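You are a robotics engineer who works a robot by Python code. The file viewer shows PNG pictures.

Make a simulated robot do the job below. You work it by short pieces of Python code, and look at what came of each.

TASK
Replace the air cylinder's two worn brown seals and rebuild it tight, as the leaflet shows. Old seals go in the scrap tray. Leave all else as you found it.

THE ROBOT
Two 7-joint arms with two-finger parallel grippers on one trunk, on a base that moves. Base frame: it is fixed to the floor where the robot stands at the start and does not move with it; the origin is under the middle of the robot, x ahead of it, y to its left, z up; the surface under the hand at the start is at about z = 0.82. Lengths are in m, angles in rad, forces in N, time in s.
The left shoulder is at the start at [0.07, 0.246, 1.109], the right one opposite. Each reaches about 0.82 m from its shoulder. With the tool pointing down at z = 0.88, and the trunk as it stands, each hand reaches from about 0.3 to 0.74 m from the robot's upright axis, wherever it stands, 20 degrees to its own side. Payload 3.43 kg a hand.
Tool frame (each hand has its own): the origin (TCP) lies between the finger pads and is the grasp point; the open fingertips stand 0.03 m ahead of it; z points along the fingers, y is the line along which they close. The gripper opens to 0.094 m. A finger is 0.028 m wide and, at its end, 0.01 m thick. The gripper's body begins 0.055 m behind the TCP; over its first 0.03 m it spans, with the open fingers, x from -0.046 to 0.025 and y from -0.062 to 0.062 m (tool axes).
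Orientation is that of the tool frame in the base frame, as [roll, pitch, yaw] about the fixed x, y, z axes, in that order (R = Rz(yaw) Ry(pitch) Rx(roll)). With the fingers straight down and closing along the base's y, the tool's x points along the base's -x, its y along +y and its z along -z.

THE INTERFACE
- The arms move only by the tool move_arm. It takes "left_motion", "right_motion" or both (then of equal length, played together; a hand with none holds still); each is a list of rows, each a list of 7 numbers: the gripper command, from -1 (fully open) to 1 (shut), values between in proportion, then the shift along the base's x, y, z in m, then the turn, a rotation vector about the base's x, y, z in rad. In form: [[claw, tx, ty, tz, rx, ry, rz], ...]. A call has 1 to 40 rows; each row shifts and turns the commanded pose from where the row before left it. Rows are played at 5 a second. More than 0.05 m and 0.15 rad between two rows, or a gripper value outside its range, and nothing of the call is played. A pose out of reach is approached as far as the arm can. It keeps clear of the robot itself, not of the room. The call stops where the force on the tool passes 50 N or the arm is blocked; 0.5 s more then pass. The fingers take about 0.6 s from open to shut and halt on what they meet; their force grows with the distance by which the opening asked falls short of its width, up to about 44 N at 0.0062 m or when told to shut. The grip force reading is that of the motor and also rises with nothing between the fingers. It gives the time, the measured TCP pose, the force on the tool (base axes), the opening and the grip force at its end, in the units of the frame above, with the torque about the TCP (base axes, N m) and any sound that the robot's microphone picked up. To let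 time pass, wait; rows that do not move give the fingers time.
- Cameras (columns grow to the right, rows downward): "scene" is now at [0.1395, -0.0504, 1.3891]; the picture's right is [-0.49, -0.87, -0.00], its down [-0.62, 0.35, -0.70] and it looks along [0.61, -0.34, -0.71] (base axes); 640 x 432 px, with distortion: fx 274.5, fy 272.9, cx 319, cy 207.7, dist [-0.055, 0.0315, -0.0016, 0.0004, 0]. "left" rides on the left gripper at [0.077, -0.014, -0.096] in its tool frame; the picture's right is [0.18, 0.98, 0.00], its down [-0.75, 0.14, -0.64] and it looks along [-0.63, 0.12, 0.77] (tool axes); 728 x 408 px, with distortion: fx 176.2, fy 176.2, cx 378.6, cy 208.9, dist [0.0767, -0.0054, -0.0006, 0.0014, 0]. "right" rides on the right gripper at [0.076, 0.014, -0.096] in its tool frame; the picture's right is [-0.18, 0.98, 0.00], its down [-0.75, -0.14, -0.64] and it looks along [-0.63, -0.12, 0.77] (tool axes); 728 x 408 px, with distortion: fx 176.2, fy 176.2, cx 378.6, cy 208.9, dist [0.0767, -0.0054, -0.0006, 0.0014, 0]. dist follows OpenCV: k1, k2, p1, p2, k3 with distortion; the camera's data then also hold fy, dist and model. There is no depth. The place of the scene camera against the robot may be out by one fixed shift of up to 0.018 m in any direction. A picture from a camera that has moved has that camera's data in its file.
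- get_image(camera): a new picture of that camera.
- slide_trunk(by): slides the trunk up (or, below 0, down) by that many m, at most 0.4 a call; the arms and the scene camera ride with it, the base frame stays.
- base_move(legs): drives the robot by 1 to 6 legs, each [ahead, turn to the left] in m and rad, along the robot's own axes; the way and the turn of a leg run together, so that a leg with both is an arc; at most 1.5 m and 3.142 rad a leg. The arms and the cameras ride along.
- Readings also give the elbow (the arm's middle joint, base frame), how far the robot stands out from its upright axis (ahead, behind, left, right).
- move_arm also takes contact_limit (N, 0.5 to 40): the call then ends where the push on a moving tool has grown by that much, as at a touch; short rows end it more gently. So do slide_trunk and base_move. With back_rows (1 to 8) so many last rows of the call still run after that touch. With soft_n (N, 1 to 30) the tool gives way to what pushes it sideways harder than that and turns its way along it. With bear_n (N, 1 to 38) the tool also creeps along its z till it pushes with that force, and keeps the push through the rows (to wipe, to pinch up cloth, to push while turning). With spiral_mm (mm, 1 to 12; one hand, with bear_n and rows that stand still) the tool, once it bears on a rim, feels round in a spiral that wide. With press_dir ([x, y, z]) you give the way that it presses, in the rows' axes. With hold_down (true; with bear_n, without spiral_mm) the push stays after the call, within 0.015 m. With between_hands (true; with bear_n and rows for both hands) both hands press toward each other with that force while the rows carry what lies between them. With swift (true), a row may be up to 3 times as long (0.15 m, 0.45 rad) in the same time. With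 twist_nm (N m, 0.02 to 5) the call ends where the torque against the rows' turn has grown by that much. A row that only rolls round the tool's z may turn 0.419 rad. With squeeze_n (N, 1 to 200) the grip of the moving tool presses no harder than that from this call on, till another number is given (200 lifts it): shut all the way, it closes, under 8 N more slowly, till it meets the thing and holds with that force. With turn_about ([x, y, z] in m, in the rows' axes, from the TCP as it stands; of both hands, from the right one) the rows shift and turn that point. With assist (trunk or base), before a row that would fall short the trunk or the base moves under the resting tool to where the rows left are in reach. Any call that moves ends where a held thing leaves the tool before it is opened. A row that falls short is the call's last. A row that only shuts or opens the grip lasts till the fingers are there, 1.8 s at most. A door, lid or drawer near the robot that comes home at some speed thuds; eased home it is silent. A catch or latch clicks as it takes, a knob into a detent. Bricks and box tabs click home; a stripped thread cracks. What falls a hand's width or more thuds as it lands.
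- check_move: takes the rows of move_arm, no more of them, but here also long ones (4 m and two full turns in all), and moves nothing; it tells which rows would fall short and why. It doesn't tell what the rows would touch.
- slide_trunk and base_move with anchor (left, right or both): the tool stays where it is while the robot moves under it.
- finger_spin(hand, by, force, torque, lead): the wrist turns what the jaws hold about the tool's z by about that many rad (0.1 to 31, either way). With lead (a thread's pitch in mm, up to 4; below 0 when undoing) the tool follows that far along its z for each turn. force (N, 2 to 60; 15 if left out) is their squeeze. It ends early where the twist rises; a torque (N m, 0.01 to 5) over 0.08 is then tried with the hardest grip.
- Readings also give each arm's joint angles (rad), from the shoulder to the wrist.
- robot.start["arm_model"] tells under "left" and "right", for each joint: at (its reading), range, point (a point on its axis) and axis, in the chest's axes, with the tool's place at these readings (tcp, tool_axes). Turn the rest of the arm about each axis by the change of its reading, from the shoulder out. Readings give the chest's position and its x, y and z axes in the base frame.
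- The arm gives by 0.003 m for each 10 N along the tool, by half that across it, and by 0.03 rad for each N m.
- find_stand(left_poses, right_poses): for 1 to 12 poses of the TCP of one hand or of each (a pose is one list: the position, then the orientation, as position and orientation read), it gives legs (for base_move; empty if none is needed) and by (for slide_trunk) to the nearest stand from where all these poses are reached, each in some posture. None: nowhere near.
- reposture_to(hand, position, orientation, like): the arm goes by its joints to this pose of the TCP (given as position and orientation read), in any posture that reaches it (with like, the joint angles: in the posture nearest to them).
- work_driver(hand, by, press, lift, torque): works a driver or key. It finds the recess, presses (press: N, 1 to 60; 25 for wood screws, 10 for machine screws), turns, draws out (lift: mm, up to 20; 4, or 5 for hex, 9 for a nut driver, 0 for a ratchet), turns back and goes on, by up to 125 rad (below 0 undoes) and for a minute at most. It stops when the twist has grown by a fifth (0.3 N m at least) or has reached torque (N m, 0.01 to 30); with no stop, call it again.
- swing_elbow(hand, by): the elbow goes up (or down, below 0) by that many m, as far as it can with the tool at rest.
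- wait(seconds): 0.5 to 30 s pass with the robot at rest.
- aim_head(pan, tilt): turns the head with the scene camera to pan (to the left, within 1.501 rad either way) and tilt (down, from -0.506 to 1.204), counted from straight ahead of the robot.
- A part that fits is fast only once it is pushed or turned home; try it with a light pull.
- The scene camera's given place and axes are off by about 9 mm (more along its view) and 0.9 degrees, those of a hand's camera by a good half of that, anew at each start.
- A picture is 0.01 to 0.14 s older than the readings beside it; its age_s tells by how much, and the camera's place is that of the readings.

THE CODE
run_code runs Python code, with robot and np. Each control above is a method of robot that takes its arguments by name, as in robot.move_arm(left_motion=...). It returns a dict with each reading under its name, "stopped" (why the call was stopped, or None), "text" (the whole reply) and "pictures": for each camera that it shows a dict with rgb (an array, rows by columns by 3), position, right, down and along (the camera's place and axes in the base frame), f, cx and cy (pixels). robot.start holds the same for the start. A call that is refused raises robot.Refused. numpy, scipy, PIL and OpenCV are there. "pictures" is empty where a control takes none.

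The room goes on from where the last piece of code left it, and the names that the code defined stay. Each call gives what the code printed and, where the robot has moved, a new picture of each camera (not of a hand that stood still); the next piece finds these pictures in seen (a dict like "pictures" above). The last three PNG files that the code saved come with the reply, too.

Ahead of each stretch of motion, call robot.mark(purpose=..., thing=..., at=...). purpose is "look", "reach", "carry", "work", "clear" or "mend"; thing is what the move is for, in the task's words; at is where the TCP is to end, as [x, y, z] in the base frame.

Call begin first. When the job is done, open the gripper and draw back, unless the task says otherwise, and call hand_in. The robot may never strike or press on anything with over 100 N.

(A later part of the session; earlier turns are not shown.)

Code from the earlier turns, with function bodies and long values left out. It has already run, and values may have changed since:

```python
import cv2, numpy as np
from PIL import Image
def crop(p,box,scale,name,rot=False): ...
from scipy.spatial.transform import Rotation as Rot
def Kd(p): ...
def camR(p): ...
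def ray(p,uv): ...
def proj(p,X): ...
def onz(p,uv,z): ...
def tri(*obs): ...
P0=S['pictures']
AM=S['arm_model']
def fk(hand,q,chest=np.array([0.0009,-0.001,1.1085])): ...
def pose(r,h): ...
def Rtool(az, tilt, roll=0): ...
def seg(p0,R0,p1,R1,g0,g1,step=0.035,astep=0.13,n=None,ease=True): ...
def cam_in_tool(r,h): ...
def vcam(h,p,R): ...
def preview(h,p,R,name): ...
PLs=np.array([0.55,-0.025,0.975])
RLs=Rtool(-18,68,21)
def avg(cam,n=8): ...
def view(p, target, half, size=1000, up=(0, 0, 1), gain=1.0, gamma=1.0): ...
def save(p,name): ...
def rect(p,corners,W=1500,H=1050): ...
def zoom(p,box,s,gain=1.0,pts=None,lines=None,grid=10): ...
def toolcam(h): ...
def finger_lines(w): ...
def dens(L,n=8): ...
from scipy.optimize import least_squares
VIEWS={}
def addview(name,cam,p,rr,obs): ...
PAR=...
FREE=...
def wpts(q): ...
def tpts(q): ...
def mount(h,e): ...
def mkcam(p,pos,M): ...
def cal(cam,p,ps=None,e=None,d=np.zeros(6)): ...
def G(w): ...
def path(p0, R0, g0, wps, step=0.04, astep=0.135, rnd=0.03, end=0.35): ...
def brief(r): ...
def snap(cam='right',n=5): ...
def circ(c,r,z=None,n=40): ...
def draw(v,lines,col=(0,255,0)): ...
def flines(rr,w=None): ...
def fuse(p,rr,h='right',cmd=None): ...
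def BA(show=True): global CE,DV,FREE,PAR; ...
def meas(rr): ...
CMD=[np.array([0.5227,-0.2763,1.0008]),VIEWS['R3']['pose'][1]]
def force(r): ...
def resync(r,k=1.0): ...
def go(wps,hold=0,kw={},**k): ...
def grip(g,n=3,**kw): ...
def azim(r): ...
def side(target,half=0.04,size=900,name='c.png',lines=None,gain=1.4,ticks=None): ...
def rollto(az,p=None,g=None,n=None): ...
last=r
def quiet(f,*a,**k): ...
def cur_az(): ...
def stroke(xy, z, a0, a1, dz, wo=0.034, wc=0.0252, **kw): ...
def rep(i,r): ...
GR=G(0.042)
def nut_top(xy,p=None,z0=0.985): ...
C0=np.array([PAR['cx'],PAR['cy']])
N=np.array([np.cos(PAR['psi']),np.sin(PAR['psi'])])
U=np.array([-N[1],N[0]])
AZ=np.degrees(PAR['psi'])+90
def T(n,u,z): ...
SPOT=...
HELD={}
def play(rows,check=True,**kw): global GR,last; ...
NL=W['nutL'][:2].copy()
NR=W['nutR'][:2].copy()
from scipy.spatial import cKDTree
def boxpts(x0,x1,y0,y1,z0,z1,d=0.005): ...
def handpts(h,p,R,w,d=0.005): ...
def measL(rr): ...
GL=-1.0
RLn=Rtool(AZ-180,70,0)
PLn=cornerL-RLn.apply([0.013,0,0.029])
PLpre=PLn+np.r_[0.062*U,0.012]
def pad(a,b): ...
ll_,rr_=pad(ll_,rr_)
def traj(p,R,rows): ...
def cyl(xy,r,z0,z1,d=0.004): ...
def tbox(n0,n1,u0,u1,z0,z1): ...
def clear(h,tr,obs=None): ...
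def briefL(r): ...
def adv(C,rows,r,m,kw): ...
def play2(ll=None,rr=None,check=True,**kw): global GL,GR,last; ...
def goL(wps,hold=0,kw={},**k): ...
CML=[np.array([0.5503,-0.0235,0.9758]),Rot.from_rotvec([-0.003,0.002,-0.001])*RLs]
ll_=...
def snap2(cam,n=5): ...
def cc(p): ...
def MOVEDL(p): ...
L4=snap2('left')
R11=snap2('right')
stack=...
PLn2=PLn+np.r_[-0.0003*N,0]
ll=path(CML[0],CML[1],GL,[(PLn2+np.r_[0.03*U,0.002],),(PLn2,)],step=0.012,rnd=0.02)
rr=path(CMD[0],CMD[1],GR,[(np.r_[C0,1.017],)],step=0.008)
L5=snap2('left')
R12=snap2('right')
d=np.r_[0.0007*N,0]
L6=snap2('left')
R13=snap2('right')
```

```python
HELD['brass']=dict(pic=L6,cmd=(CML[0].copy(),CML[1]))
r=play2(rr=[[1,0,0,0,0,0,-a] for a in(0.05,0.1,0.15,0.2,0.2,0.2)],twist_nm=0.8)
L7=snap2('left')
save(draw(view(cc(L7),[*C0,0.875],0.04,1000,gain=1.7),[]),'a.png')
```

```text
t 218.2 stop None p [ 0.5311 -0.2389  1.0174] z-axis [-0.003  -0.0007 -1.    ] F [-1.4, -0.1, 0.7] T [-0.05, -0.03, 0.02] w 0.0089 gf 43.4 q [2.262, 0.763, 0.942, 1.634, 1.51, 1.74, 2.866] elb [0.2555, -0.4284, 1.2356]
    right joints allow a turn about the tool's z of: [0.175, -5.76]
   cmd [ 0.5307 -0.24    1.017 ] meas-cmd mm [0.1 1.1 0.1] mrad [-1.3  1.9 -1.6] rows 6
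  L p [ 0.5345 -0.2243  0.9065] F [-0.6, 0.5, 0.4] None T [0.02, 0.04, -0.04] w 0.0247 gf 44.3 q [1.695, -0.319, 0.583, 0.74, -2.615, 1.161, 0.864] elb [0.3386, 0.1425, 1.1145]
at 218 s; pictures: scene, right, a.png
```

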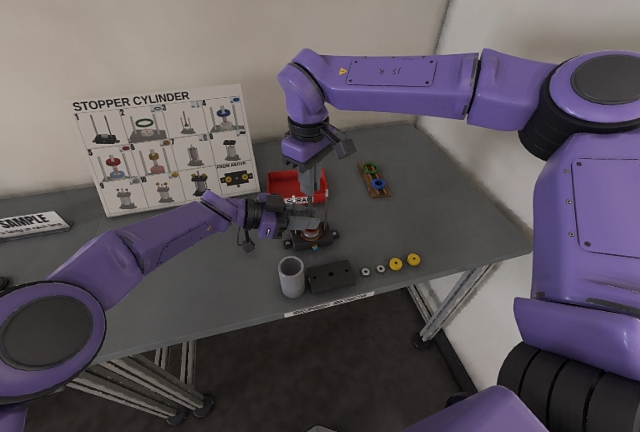

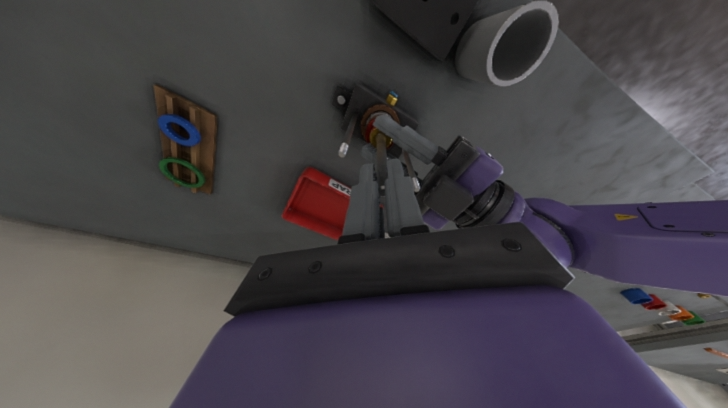

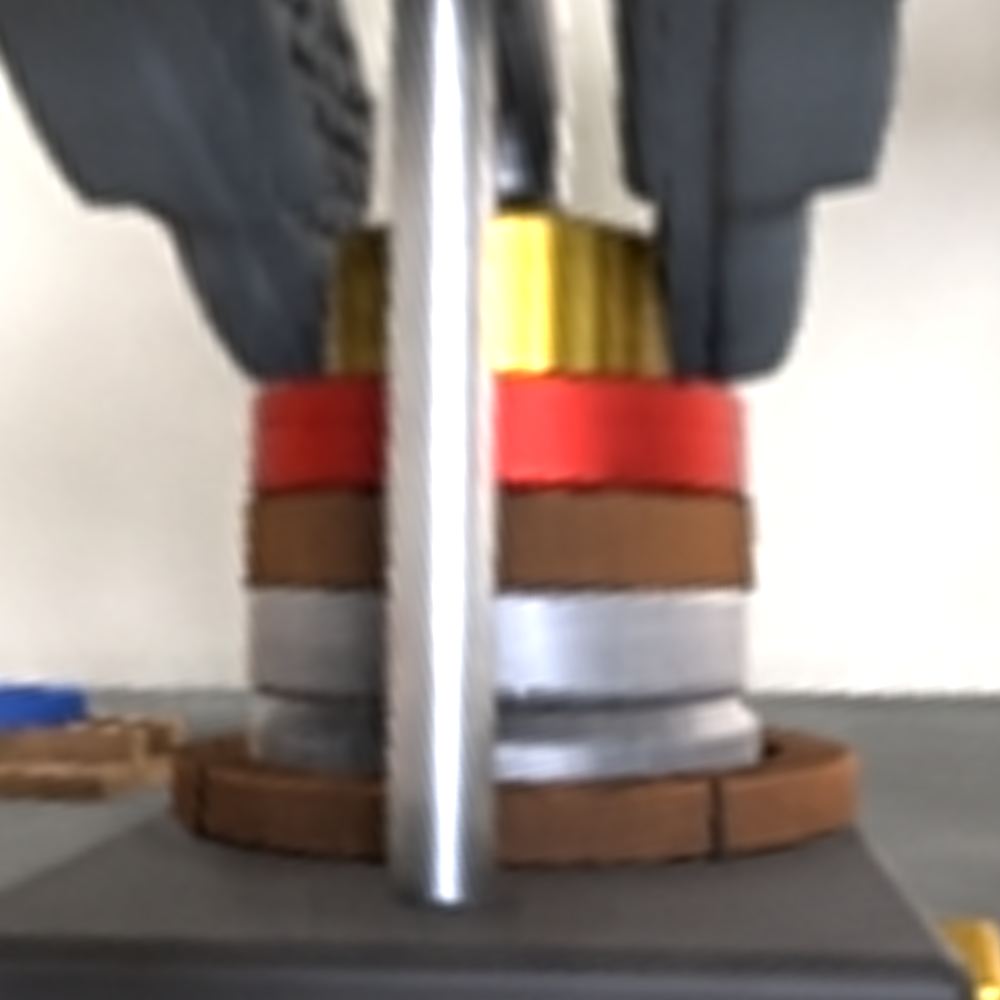

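```python
def spin(da,dzL,wo=0.018,wc=0.0055,back=True,dzR=0,**kw):
    # right: open, swing back, shut, turn by da (about base z); left rises by dzL during the turn
    n=int(np.ceil(abs(da)/0.418)); z=[0,0,0]
    rr=([[G(wo),*z,0,0,0]]+[[G(wo),*z,0,0,-da/n]]*n+[[G(wo),*z,0,0,0]]*2+[[G(wc),*z,0,0,0]]) if back else []
    m=len(rr); rr=rr+[[G(wc),0,0,dzR/n,0,0,da/n]]*n
    ll=[[GL,0,0,0,0,0,0]]*m+[[GL,0,0,dzL/n,0,0,0]]*n
    r=quiet(play2,ll,rr,check=False,**kw)
    print('t',r['time'],r['stopped'],'R F',r['right_wrist_force'],'T',r['right_wrist_torque'],'w',r['right_gripper_width'],'q7',r['right_joint angles'][6],'| L z',r['left_position'][2],'F',r['left_wrist_force'],'T',r['left_wrist_torque'],'w',r['left_gripper_width'],[l for l in r['text'].split('\n') if 'sound' in l or 'heard' in l])
    return r
print(robot.check_move(right_motion=[[G(0.018),0,0,0,0,0,0.41]]*13)['text'])
turnedP=0.9
r=spin(-5.4,0.0014); turnedP+=5.4
L7=snap2('left')
save(draw(view(cc(L7),[*C0,0.875],0.04,1000,gain=1.7),[]),'a.png')
```

```text
every row is in reach
t 225.7 None R F [1.3, -0.2, 0.6] T [-0.03, -0.01, 0.06] w 0.0091 q7 2.875 | L z 0.9093 F [-2.4, 0.8, -0.2] T [0.04, -0.1, -0.04] w 0.0247 []
at 226 s; pictures: scene, a.png
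```

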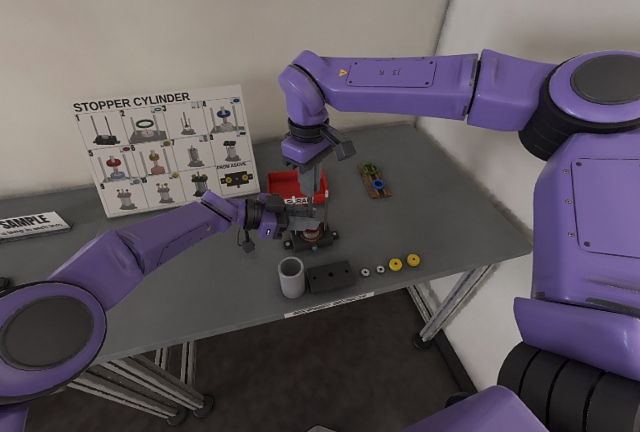

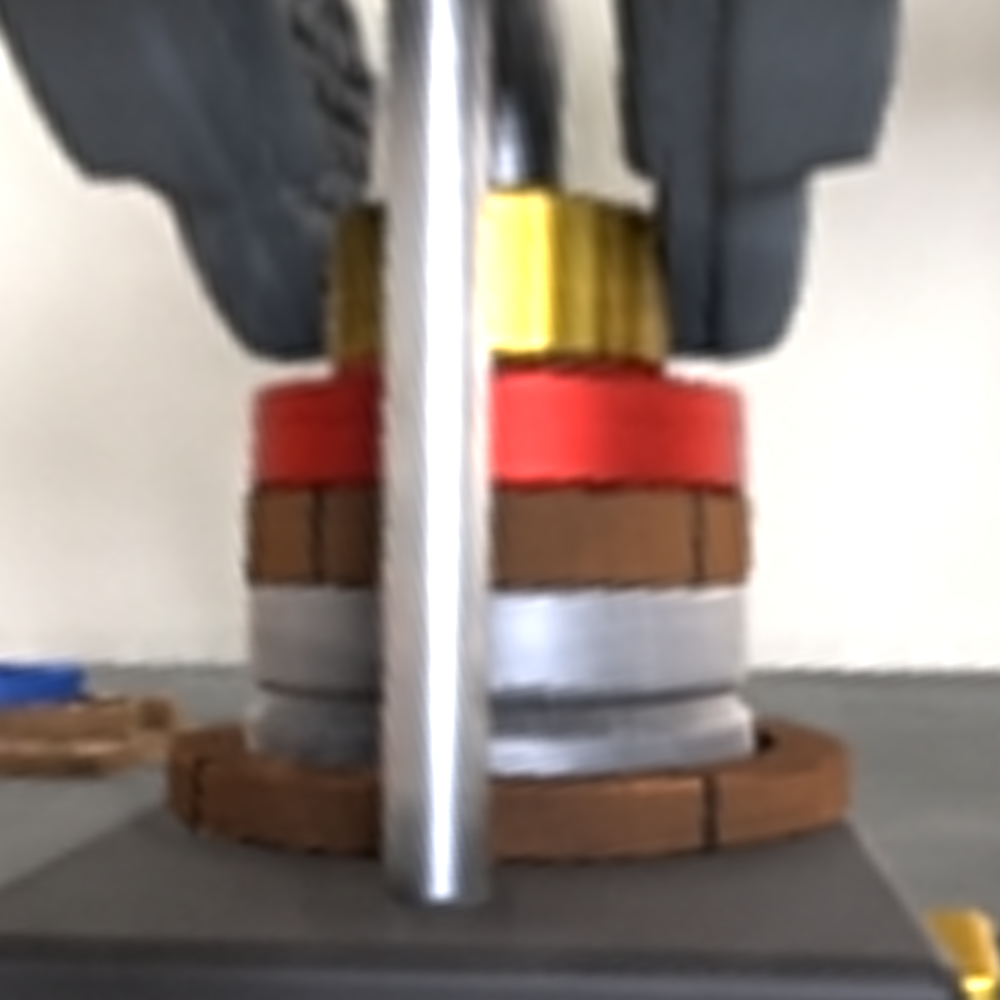

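```python
for i in range(4):
    dz=0.0015+(0.0004 if i==0 else 0)+(0.001 if i>=2 else 0)
    r=spin(-5.4,dz); turnedP+=5.4; print(turnedP,CML[0])
    if r['stopped']: break
    if i>=2 and r['left_wrist_force'][2]>-1.2: break
L7=snap2('left')
save(draw(view(cc(L7),[*C0,0.88],0.04,1000,gain=1.7),[]),'a.png')
```

```text
t 233.1 None R F [-1.1, -0.6, 1.1] T [0.01, -0.02, 0.02] w 0.0092 q7 2.871 | L z 0.91 F [2.3, -0.7, -1.5] T [0.04, 0.13, 0.04] w 0.0247 []
11.700000000000001 [ 0.535  -0.2248  0.9102]
t 240.2 None R F [2.6, -0.4, 0.1] T [-0.07, -0.1, 0.07] w 0.0092 q7 2.873 | L z 0.9112 F [-0.8, -1.7, 2.8] T [-0.03, -0.03, -0.04] w 0.0247 []
17.1 [ 0.535  -0.2248  0.9117]
t 247.6 None R F [1.5, 0.4, 1.8] T [-0.03, -0.17, -0.02] w 0.0091 q7 2.875 | L z 0.9138 F [-1.2, -0.9, -0.3] T [0.02, 0.02, -0.04] w 0.0247 []
22.5 [ 0.535  -0.2248  0.9142]
at 248 s; pictures: scene, left, a.png
```

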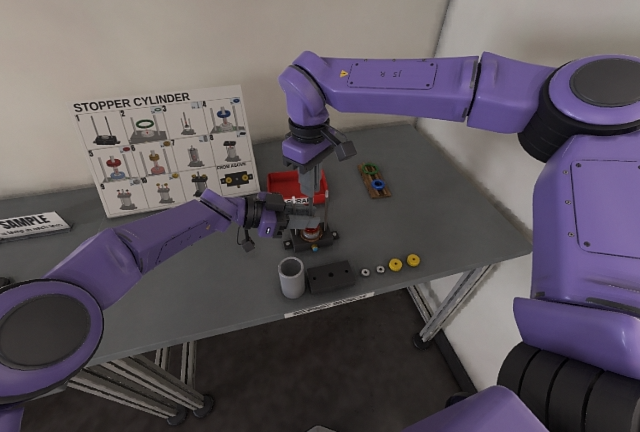

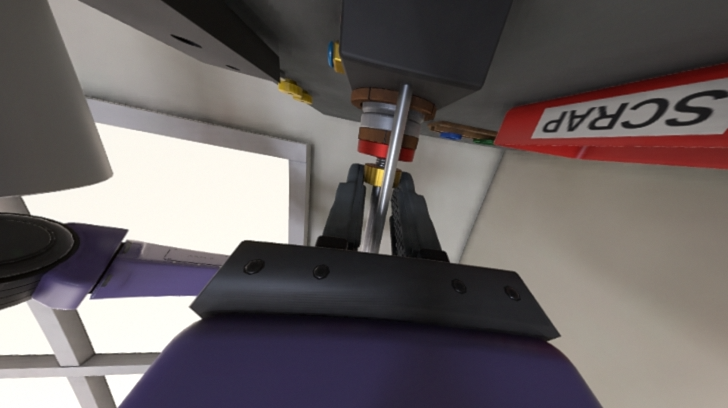

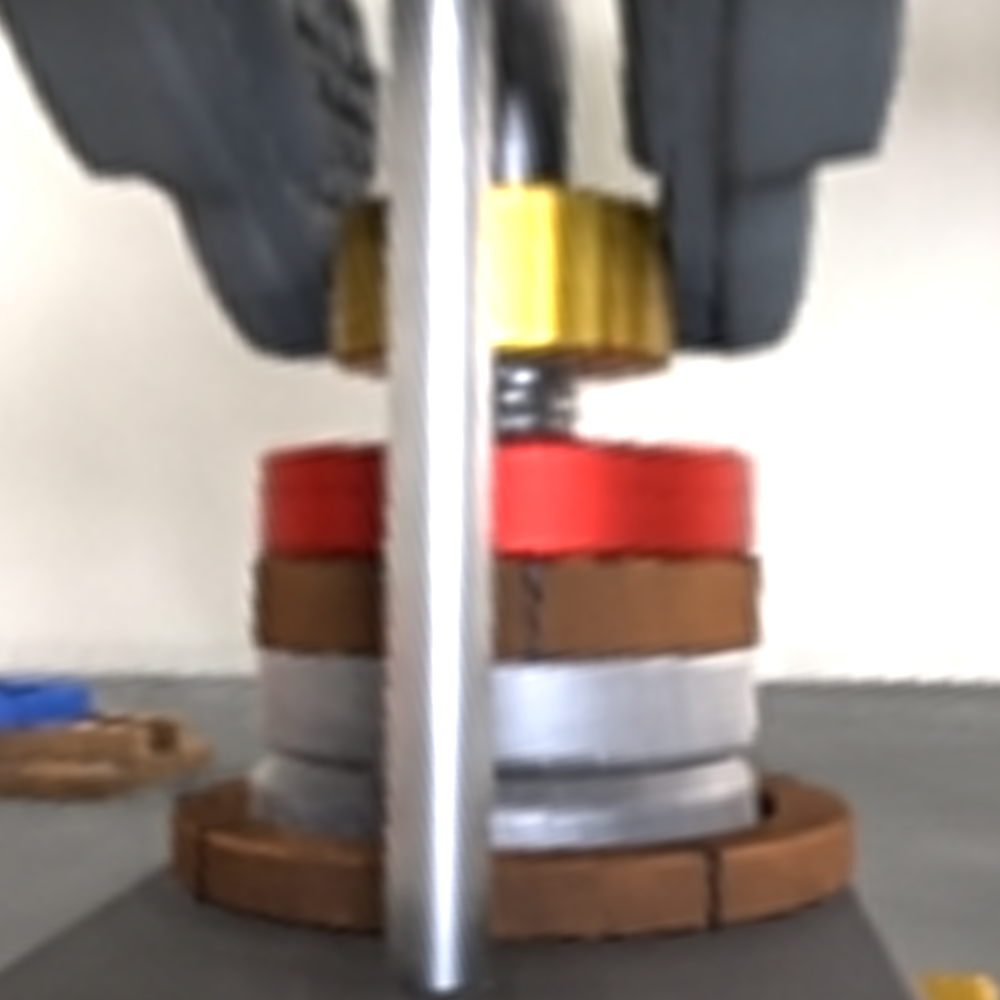

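```python
r=goL([(CML[0]+[0,0,0.02],)],step=0.003,kw=dict(contact_limit=5))
```

```text
t 249.8 stop None p [ 0.5307 -0.2392  1.0172] z-axis [ 0.0017  0.0058 -1.    ] F [1.0, 0.1, 0.5] T [0.01, -0.07, -0.01] w 0.0091 gf 27.7 q [2.248, 0.775, 0.956, 1.641, 1.497, 1.738, 2.869] elb [0.2564, -0.4322, 1.2347]
  L p [ 0.5336 -0.2241  0.9328] F [-0.6, 0.0, 0.1] None T [-0.01, 0.03, 0.01] w 0.0247 gf 44.1 q [1.77, -0.309, 0.59, 0.799, -2.588, 1.154, 0.876] elb [0.3402, 0.1458, 1.1384]
   cmd [ 0.535  -0.2248  0.9342] meas-cmd mm [-0.9  0.9 -0.4] mrad [-3.4 -1.3 -1.6] rows 9
at 250 s; pictures: scene, left
```

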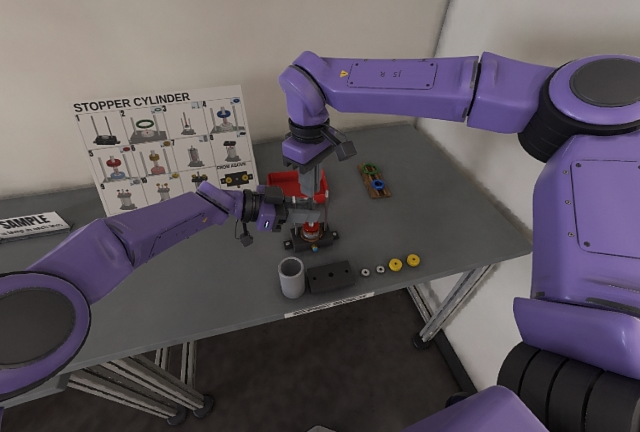

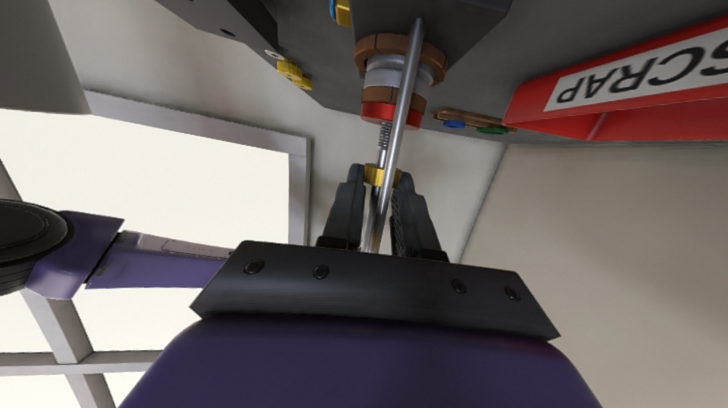

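```python
def preview2(p,R):
    c=cal('left',P0['left'],(np.array(p),R)); im=L7['rgb'].copy()
    for L,col in [(circ(C0,0.035,0.848),(255,0,0)),(circ(C0,0.03,0.89),(255,0,0)),(circ(C0,0.025,1.03),(255,0,0)),(np.linspace([*C0,0.85],[*C0,1.01],20),(255,0,0))]+[(np.linspace([*q,0.85],[*q,0.982],20),(0,255,0)) for q in(NL,NR)]+[(circ(SPOT['barrel'],0.025,0.906),(0,255,255))]:
        uv=proj(c,L); cv2.polylines(im,[np.clip(uv,-3000,3000).astype(np.int32)],False,col,2)
    d=c['position'][:2]-C0; print(c['position'],'n,u',d@N,d@U,'px/mm',np.linalg.norm(np.diff(proj(c,[[*C0,0.86],[*C0,0.861]]),axis=0))); return im
ims=[]
cands=[(-30,66,22,[0.555,-0.05,0.965]),(-35,68,25,[0.555,-0.06,0.96]),(-30,64,15,[0.56,-0.06,0.95]),(-40,68,20,[0.55,-0.07,0.955])]
for az,tilt,roll,P in cands: ims.append(preview2(P,Rtool(az,tilt,roll)))
Image.fromarray(np.vstack([np.hstack(ims[:2]),np.hstack(ims[2:])])).save('a.png')
TH=30
def Rside(az=None,th=None): return Rtool(AZ if az is None else az,90-(TH if th is None else th),180)
CORN=np.array([-0.0128,0,0.0288])
def tcp_for(corner,R): return np.array(corner)-R.apply(CORN)
for z in(0.851,0.8765,0.987): print(z,clear('right',[(tcp_for(T(0,0.002,z),Rside()),Rside(),0.064)]))
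def ik(h,p,R,q0,w=0.02):
    rg=np.array(AM[h]['range'])
    def f(q):
        a,b,_=fk(h,q); return np.r_[(a-p)*10,Rot.from_matrix(b@R.as_matrix().T).as_rotvec(),w*0.1*(q-q0)]
    s=least_squares(f,np.clip(q0,rg[:,0]+1e-3,rg[:,1]-1e-3),bounds=(rg[:,0],rg[:,1])); return s.x,np.linalg.norm(s.fun[:6])
q=np.array(last['right_joint angles']); q[6]-=4.05
for nm,p,R in [('pre',tcp_for(T(0,-0.07,0.93),Rside()),Rside()),('seal',tcp_for(T(0,0,0.851),Rside()),Rside()),('up',tcp_for(T(0,0,1.03),Rside()),Rside()),('tray',tcp_for([0.70,-0.29,0.83],Rside(45,45)),Rside(45,45)),('green',tcp_for([0.687,-0.535,0.833],Rside(-19)),Rside(-19))]:
    q,e=ik('right',p,R,q); print(nm,q,round(e,4),fk('right',q)[2][[3,5]].round(3).tolist())
```

```text
[0.4624 0.0206 0.9359] n,u -0.12926646901662497 0.2363625469454719 px/mm 1.3171578893936928
[0.4723 0.0207 0.9277] n,u -0.119734332186784 0.23886529770861767 px/mm 1.2148609588919772
[0.4616 0.0035 0.9239] n,u -0.1259386421213344 0.21956214478600738 px/mm 1.407933769932778
[0.4701 0.013  0.9215] n,u -0.11997087381543563 0.2308966910576173 px/mm 1.1905854832378062
0.851 {'table': 0.0295, 'tieL': 0.0348, 'tieR': 0.0131, 'rod': 0.0274, 'barrel': 0.0696, 'base': 0.0042}
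0.8765 {'table': 0.055, 'tieL': 0.0348, 'tieR': 0.0131, 'rod': 0.0271, 'barrel': 0.0696, 'base': 0.0259}
0.987 {'table': 0.1655, 'tieL': 0.0418, 'tieR': 0.0354, 'rod': 0.0271, 'barrel': 0.1117, 'base': 0.1361}
pre [ 1.9472  1.405   0.9892  1.6491  2.3568  1.2513 -1.8766] 0.0 [[0.144, -0.529, 1.12], [0.47, -0.486, 1.05]]
seal [ 1.7091  1.2195  1.0135  1.6419  2.5777  0.9543 -1.9416] 0.0 [[0.195, -0.51, 1.11], [0.487, -0.418, 0.971]]
up [ 2.0719  1.3041  1.1072  1.7295  2.3133  1.2088 -1.5455] 0.0 [[0.167, -0.519, 1.146], [0.487, -0.418, 1.15]]
tray [ 1.6679  0.8201  1.0297  1.1395  2.379   0.684  -1.198 ] 0.0 [[0.287, -0.441, 1.114], [0.597, -0.393, 0.994]]
green [ 1.9533  0.1675 -0.4932  1.367   2.8623 -0.5921  0.8723] 0.0007 [[0.343, -0.309, 1.19], [0.514, -0.475, 0.954]]
at 250 s; pictures: a.png
```

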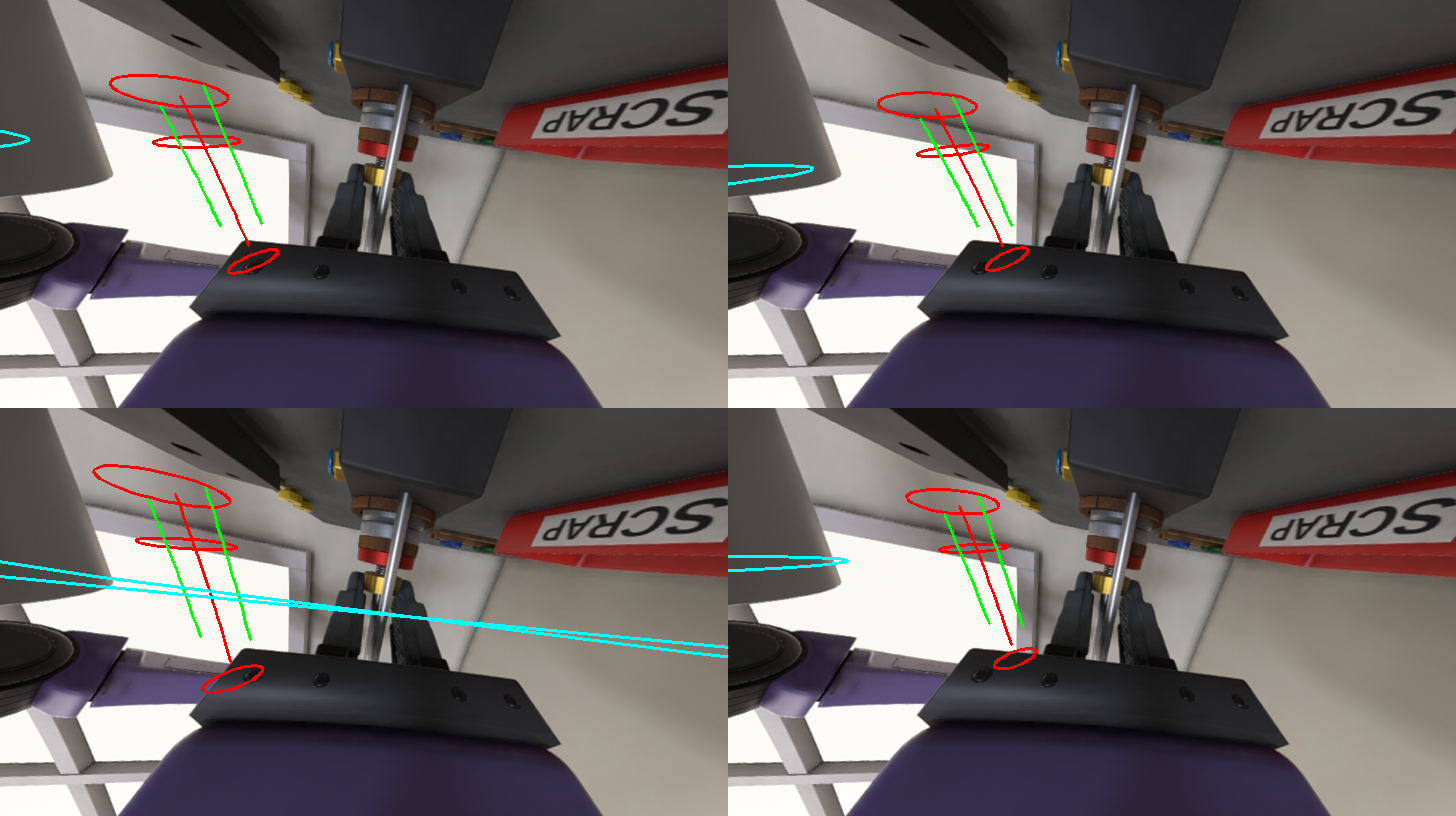

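```python
PLpark=np.array([0.558,-0.04,0.97]); RLpark=Rtool(-25,69,20)
save(preview2(PLpark,RLpark),'a.png')
a0=cur_az(); da=np.radians(AZ+180-a0); print(a0,da)
n=10; p0=CMD[0].copy(); pm=T(0,-0.11,1.065)
sh=[np.array([0,0,0.018]),np.array([0,0,0.027])]; rest=pm-p0-sum(sh)
w=np.array([0.5,1,1,1,1,1,1,0.8]); sh+=[rest*x/w.sum() for x in w]
ph1=[[G(0.03),0,0,0,0,0,0]]+[[G(0.03+0.0022*i),*sh[i],0,0,da/n] for i in range(n)]
Rm=Rot.from_rotvec([0,0,da])*CMD[1]
PRpre=tcp_for(T(0,-0.055,0.895),Rside())
ph2=path(pm,Rm,G(0.05),[(PRpre+np.r_[-0.03*U,0.06],Rside(None,45)),(PRpre,Rside(),G(0.052))],rnd=0.04)
print(len(ph1),len(ph2),robot.check_move(right_motion=ph1+ph2)['text'])
print(clear('right',traj(*CMD,ph1+ph2)[3:]))
pl=CML[0].copy(); top=np.r_[pl[:2],1.048]
l1=path(pl,CML[1],1,[(top,)],step=0.012)
l2=path(top,CML[1],1,[(top+np.r_[0.09*U,0.008],Rtool(-85,70,5)),(PLpark,RLpark)],rnd=0.05)
print(len(l1),len(l2),robot.check_move(left_motion=l1+l2)['text'])
print(clear('left',[(p,R,0.025) for p,R,w in traj(top,CML[1],l2)]))
```

```text
[0.4599 0.0193 0.9345] n,u -0.13139257306991295 0.2344835643579486 px/mm 1.7438309865080495
24.454087045749265 4.041592653589793
11 10 every row is in reach
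{'table': 0.0735, 'tieL': 0.0566, 'tieR': 0.0236, 'rod': 0.0231, 'barrel': 0.1147, 'base': 0.0446}
12 12 every row is in reach
{'table': 0.0797, 'tieL': 0.047, 'tieR': 0.0614, 'rod': 0.0185, 'barrel': 0.0838, 'base': 0.1529}
at 250 s; pictures: scene, a.png
```

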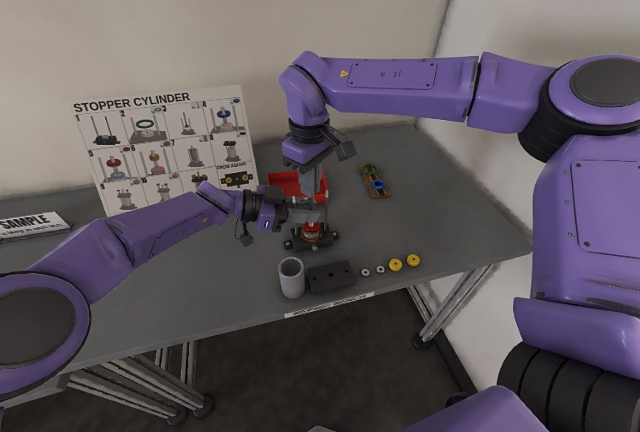

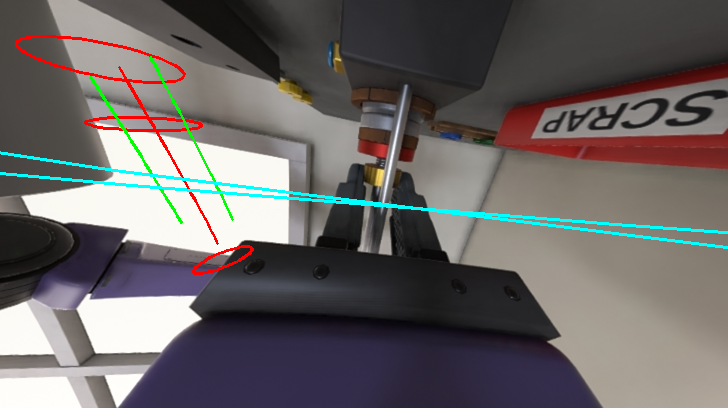

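```python
robot.mark(purpose="carry",thing="brass piston nut off the rod (right hand on to the red disc)",at=top.tolist())
ll=[[1,0,0,0,0,0,0]]*9+l1
r=play2(ll,ph1+ph2)
L8=snap2('left'); HELD['brass_top']=dict(pic=L8,cmd=(CML[0].copy(),CML[1]))
save(view(cc(L8),[*C0,1.0],0.05,900,gain=1.5),'a.png')
```

```text
Traceback (most recent call last):
  File "code56", line 4, in <module>
    r=play2(ll,ph1+ph2)
  File "code47", line 28, in play2
    r=robot.move_arm(**a,**kw); last=r; brief(r)
Refused: row 2 steps farther than a row can; nothing moved
at 250 s; pictures: scene
```

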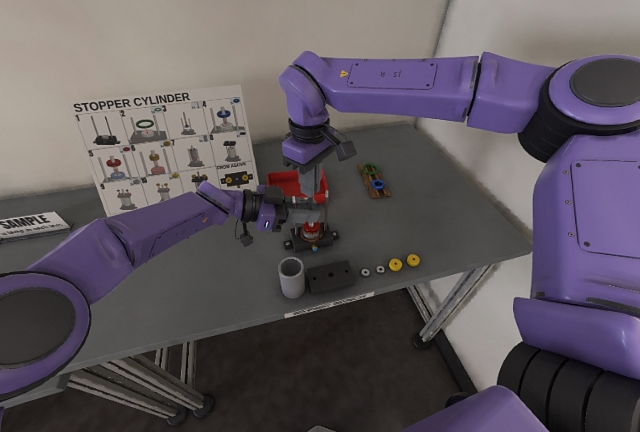

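```python
ro=AZ-cur_az(); p0=CMD[0].copy()
wps=[(p0+[0,0,0.043],Rtool(AZ,0,ro-22),G(0.03)),(T(0,-0.09,1.065),Rtool(AZ,8,ro-75),G(0.04)),(T(0,-0.125,1.03),Rtool(AZ,28,-85),G(0.05)),(PRpre+np.r_[-0.03*U,0.05],Rtool(AZ,50,-150)),(PRpre,Rtool(AZ,60,-180),G(0.052))]
rr=[[G(0.03),0,0,0,0,0,0]]+path(CMD[0],CMD[1],G(0.03),wps,astep=0.143,rnd=0.015)
ll=[[1,0,0,0,0,0,0]]*10+path(pl,CML[1],1,[(top,)],step=0.009)
print(len(rr),len(ll),clear('right',traj(*CMD,rr)))
ll,rr=pad(ll,rr)
print([round(float(cKDTree(handpts('left',a[0],a[1],0.025)).query(handpts('right',*b))[0].min()),3) for a,b in zip(traj(*CML,ll),traj(*CMD,rr))])
r=play2(ll,rr)
L8=snap2('left'); HELD['brass_top']=dict(pic=L8,cmd=(CML[0].copy(),CML[1]))
save(view(cc(L8),[*C0,1.0],0.05,900,gain=1.5),'a.png')
```

```text
32 25 {'table': 0.0735, 'tieL': 0.0082, 'tieR': 0.0082, 'rod': 0.0101, 'barrel': 0.1147, 'base': 0.0446}
[0.023, 0.024, 0.028, 0.038, 0.05, 0.063, 0.078, 0.093, 0.102, 0.107, 0.105, 0.099, 0.091, 0.083, 0.075, 0.07, 0.066, 0.062, 0.06, 0.059, 0.057, 0.059, 0.061, 0.063, 0.066, 0.07, 0.075, 0.08, 0.087, 0.084, 0.082, 0.081]
t 257.3 stop None p [ 0.5125 -0.311   0.9206] z-axis [ 0.2113  0.8413 -0.4976] F [-1.0, 0.0, -0.8] T [0.0, 0.03, -0.02] w 0.0521 gf 0.1 q [1.901, 1.356, 0.935, 1.649, 2.454, 1.145, -1.93] elb [0.1553, -0.5242, 1.1173]
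    right joints allow a turn about the tool's z of: [5.061, -1.047]
   cmd [ 0.513  -0.3114  0.9205] meas-cmd mm [-0.7  0.9  0.4] mrad [ 2.5 -1.4 -3.9] rows 32
  L p [ 0.5351 -0.2247  1.0462] F [0.1, 0.0, -1.2] None T [-0.01, 0.01, 0.04] w 0.0247 gf 44.1 q [2.03, -0.283, 0.621, 0.892, -2.567, 1.21, 1.011] elb [0.3243, 0.1456, 1.2038]
   cmd [ 0.535  -0.2248  1.048 ] meas-cmd mm [-0.1  0.4 -0.9] mrad [-3.2  0.4 -2. ] rows 32
at 257 s; pictures: scene, right, left, a.png
```

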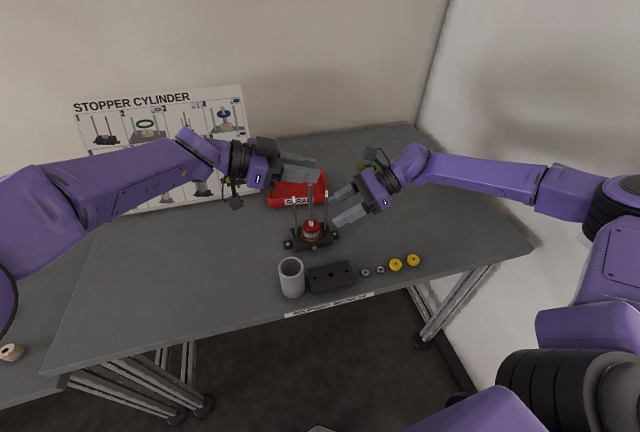

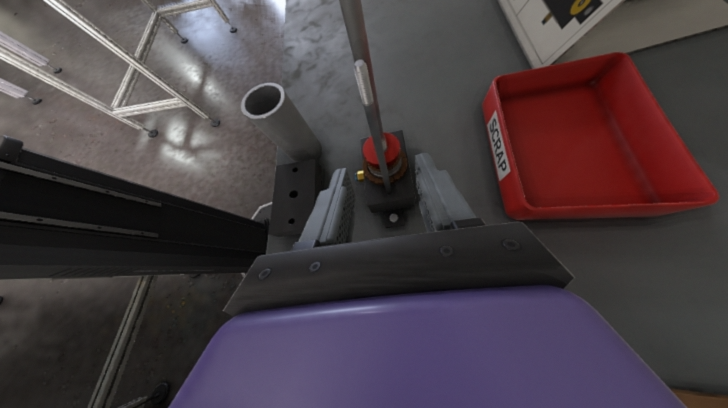

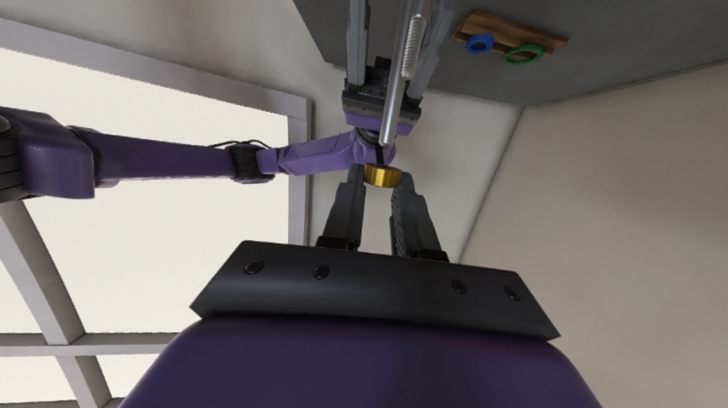

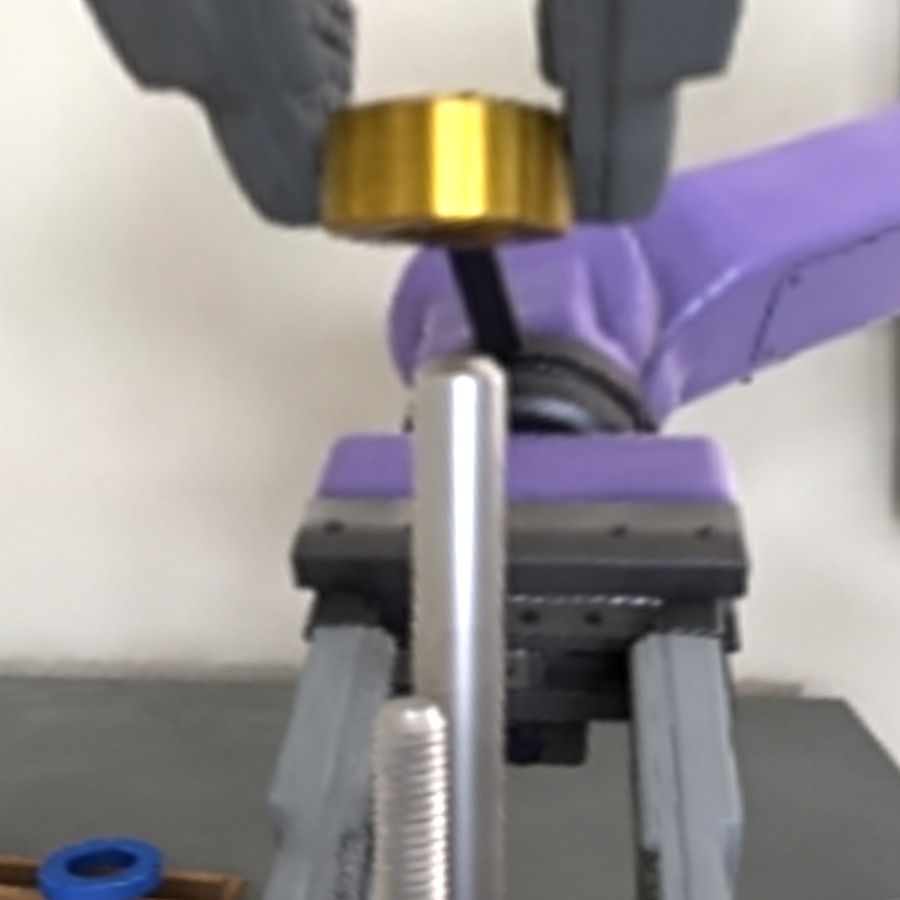

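```python
robot.mark(purpose="carry",thing="brass piston nut",at=PLpark.tolist())
r=play2(ll=l2)
L9=snap2('left',8); R14=snap2('right',6); W=wpts(PAR); W.update(FREE)
ks=['bFLt','bBLt','bBLb','bFLb','bFRt','footL','nutL','nutR','boltL','port','wBL']
c=cc(L9)
for k in ks: print(k,proj(c,W[k])[0].round(1))
save(zoom(L9,(0,0,260,260),5,1.6,pts=proj(c,[W[k] for k in ks])),'a.png')
ks=['bFLt','bBLt','bBRt','bFRt','bFRb','bBRb','footR','nutR','boltR','port']
c=cc(R14)
for k in ks: print(k,proj(c,W[k])[0].round(1))
save(zoom(R14,(330,110,440,235),9,2.0,pts=proj(c,[W[k] for k in ks]),lines=[proj(c,circ(C0,0.0195,0.883))]),'b.png')
```

```text
t 260.8 stop None p [ 0.5124 -0.3109  0.9206] z-axis [ 0.2111  0.8414 -0.4976] F [-0.1, 0.2, 0.2] T [-0.01, -0.01, 0.01] w 0.0521 gf 0.1 q [1.894, 1.353, 0.932, 1.646, 2.461, 1.141, -1.939] elb [0.1578, -0.521, 1.1235]
  L p [ 0.5576 -0.0407  0.9694] F [-0.9, -0.1, 0.0] None T [-0.02, -0.03, -0.01] w 0.0247 gf 44.2 q [1.367, 0.52, 1.555, 1.972, -2.611, -1.225, 1.384] elb [0.3298, 0.3638, 1.0554]
   cmd [ 0.558 -0.04   0.97 ] meas-cmd mm [-0.3 -0.4 -0.1] mrad [-0.8 -2.1 -2.6] rows 12
bFLt [97.8 29.4]
bBLt [205.8  67.6]
bBLb [185.8  22.3]
bFLb [ 54.8 -44.4]
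bFRt [12.1 65.3]
footL [151.5  56.1]
nutL [233.3 218. ]
nutR [182.  220.9]
boltL [153.2   3.9]
port [-18.    4.2]
wBL [233.3 120.4]
bFLt [360.8 137.8]
bBLt [401.9 129.1]
bBRt [414.5 197.4]
bFRt [366.9 205. ]
bFRb [371.7 212.8]
bBRb [413.7 206.3]
footR [388.9 191.8]
nutR [357.9  61.5]
boltR [393.3 217.4]
port [356.4 176.7]
at 261 s; pictures: scene, left, a.png, b.png
```

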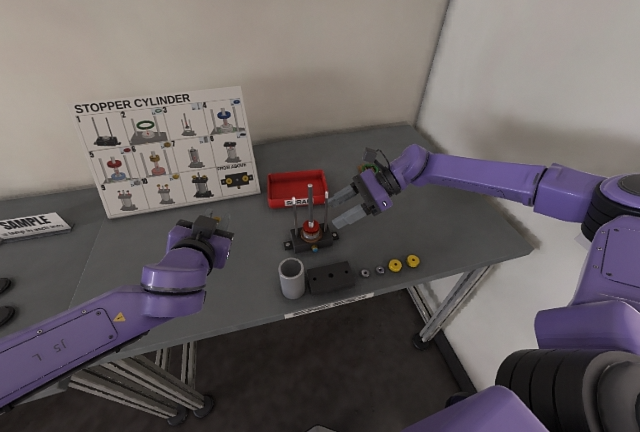

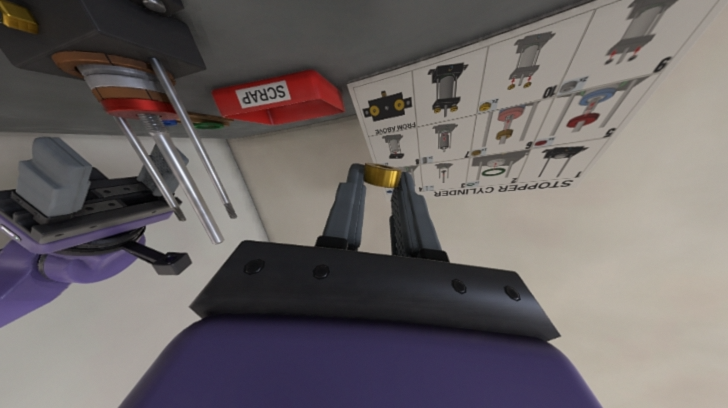

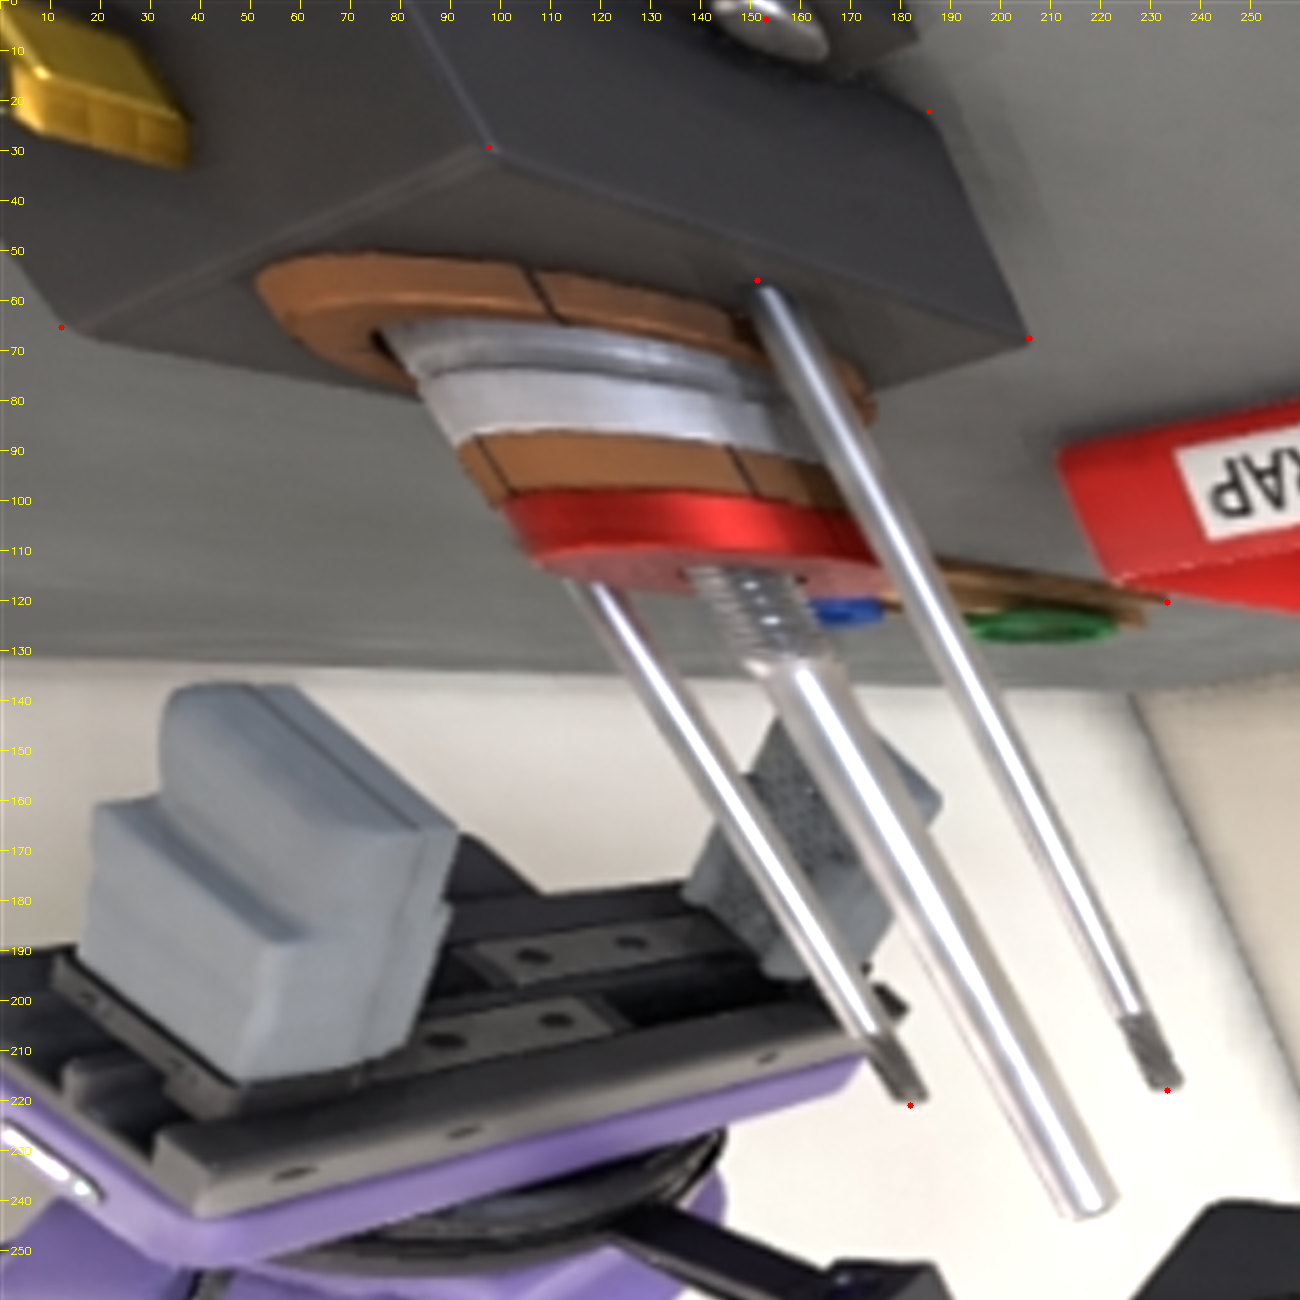

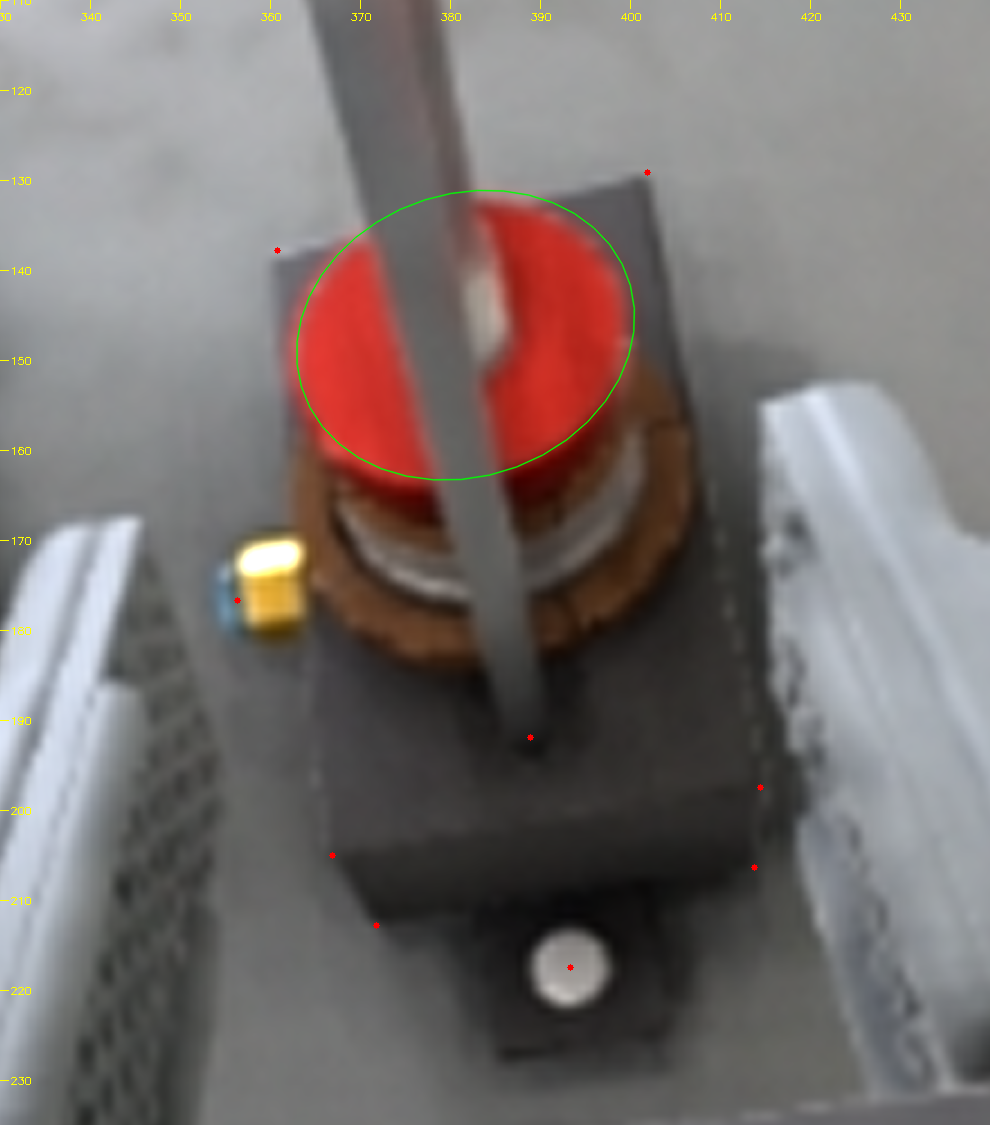

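```python
def pnp(c0,obs,Wp,sig=(0.0008,0.002)):
    ks=list(obs); X=np.array([Wp[k] for k in ks]); uv=np.array([obs[k] for k in ks])
    def mk(d): return mkcam(c0,c0['position']+d[:3],Rot.from_rotvec(d[3:]).as_matrix()@camR(c0))
    s=least_squares(lambda d:np.r_[(proj(mk(d),X)-uv).ravel()/0.5,d[:3]/sig[0],d[3:]/sig[1]],np.zeros(6),loss='soft_l1',x_scale=1e-3)
    print('pnp',s.x.round(4),(proj(mk(s.x),X)-uv).round(1).tolist()); return mk(s.x)
LCAL=pnp(cc(L9),dict(bFLt=(98,29),bBLt=(206.3,68),bBLb=(185.8,22.5),bFRt=(11.5,66),nutL=(233.3,217.3),nutR=(182.2,220.2),wBL=(233.3,120.5)),W)
def side(target,half=0.04,size=900,name='c.png',lines=None,gain=1.5,ticks=None):
    p=snap('left',4); p['cal']=mkcam(p,LCAL['position'],camR(LCAL)); v=view(cc(p),target,half,size,gain=gain); im=draw(v,lines or [])
    if ticks is not None:
        xy,zs=ticks
        for z in zs:
            q=proj(v,[xy[0],xy[1],z])[0].astype(int); cv2.line(im,(q[0]-6,q[1]),(q[0]+6,q[1]),(255,255,0),1); cv2.putText(im,'%.3f'%z,(q[0]+8,q[1]+4),0,0.4,(255,255,0),1)
    if name: save(im,name)
    return p,v
def fl2(C=None,w=None):
    C=C or CMD; w=last['right_gripper_width'] if w is None else w; L=[]
    for s in(-1,1):
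        y=s*w/2; L.append(C[0]+C[1].apply(np.array([[-.0128,y,0.005],[-.0128,y,.0288],[.0128,y,.0288],[.0128,y,0.005]])))
    return L
Rs=Rside()
P=tcp_for(T(-0.0006,0.002,0.8772),Rs)
robot.mark(purpose="reach",thing="red disc",at=P.tolist())
r=go([(P+np.r_[-0.015*U,0.004],Rs),(P,Rs)],step=0.01,rnd=0.01,kw=dict(contact_limit=4))
_=side([*C0,0.88],0.04,1000,lines=fl2()+[circ(C0,0.0195,0.883),circ(C0,0.02,0.875)])
R15=snap2('right'); save(zoom(R15,(330,130,440,235),9,1.6,lines=[proj(cc(R15),circ(C0,0.0195,0.883))]),'b.png')
```

```text
pnp [-0.0002 -0.      0.0001  0.0002 -0.      0.0006] [[-0.1, 0.4], [-0.5, -0.4], [0.0, -0.2], [0.7, -0.7], [0.0, 0.7], [-0.2, 0.7], [-0.0, -0.1]]
t 263.8 stop None p [ 0.526  -0.2557  0.9029] z-axis [ 0.2147  0.8409 -0.4967] F [0.0, 0.1, 0.4] T [-0.01, -0.04, -0.03] w 0.0521 gf 0.0 q [1.82, 1.236, 0.951, 1.682, 2.567, 0.958, -1.887] elb [0.189, -0.5142, 1.1225]
    right joints allow a turn about the tool's z of: [5.061, -1.222]
   cmd [ 0.5262 -0.2559  0.9027] meas-cmd mm [-0.6  0.4  0.3] mrad [ 2.4  0.  -5.6] rows 8
at 264 s; pictures: scene, right, c.png, b.png
```

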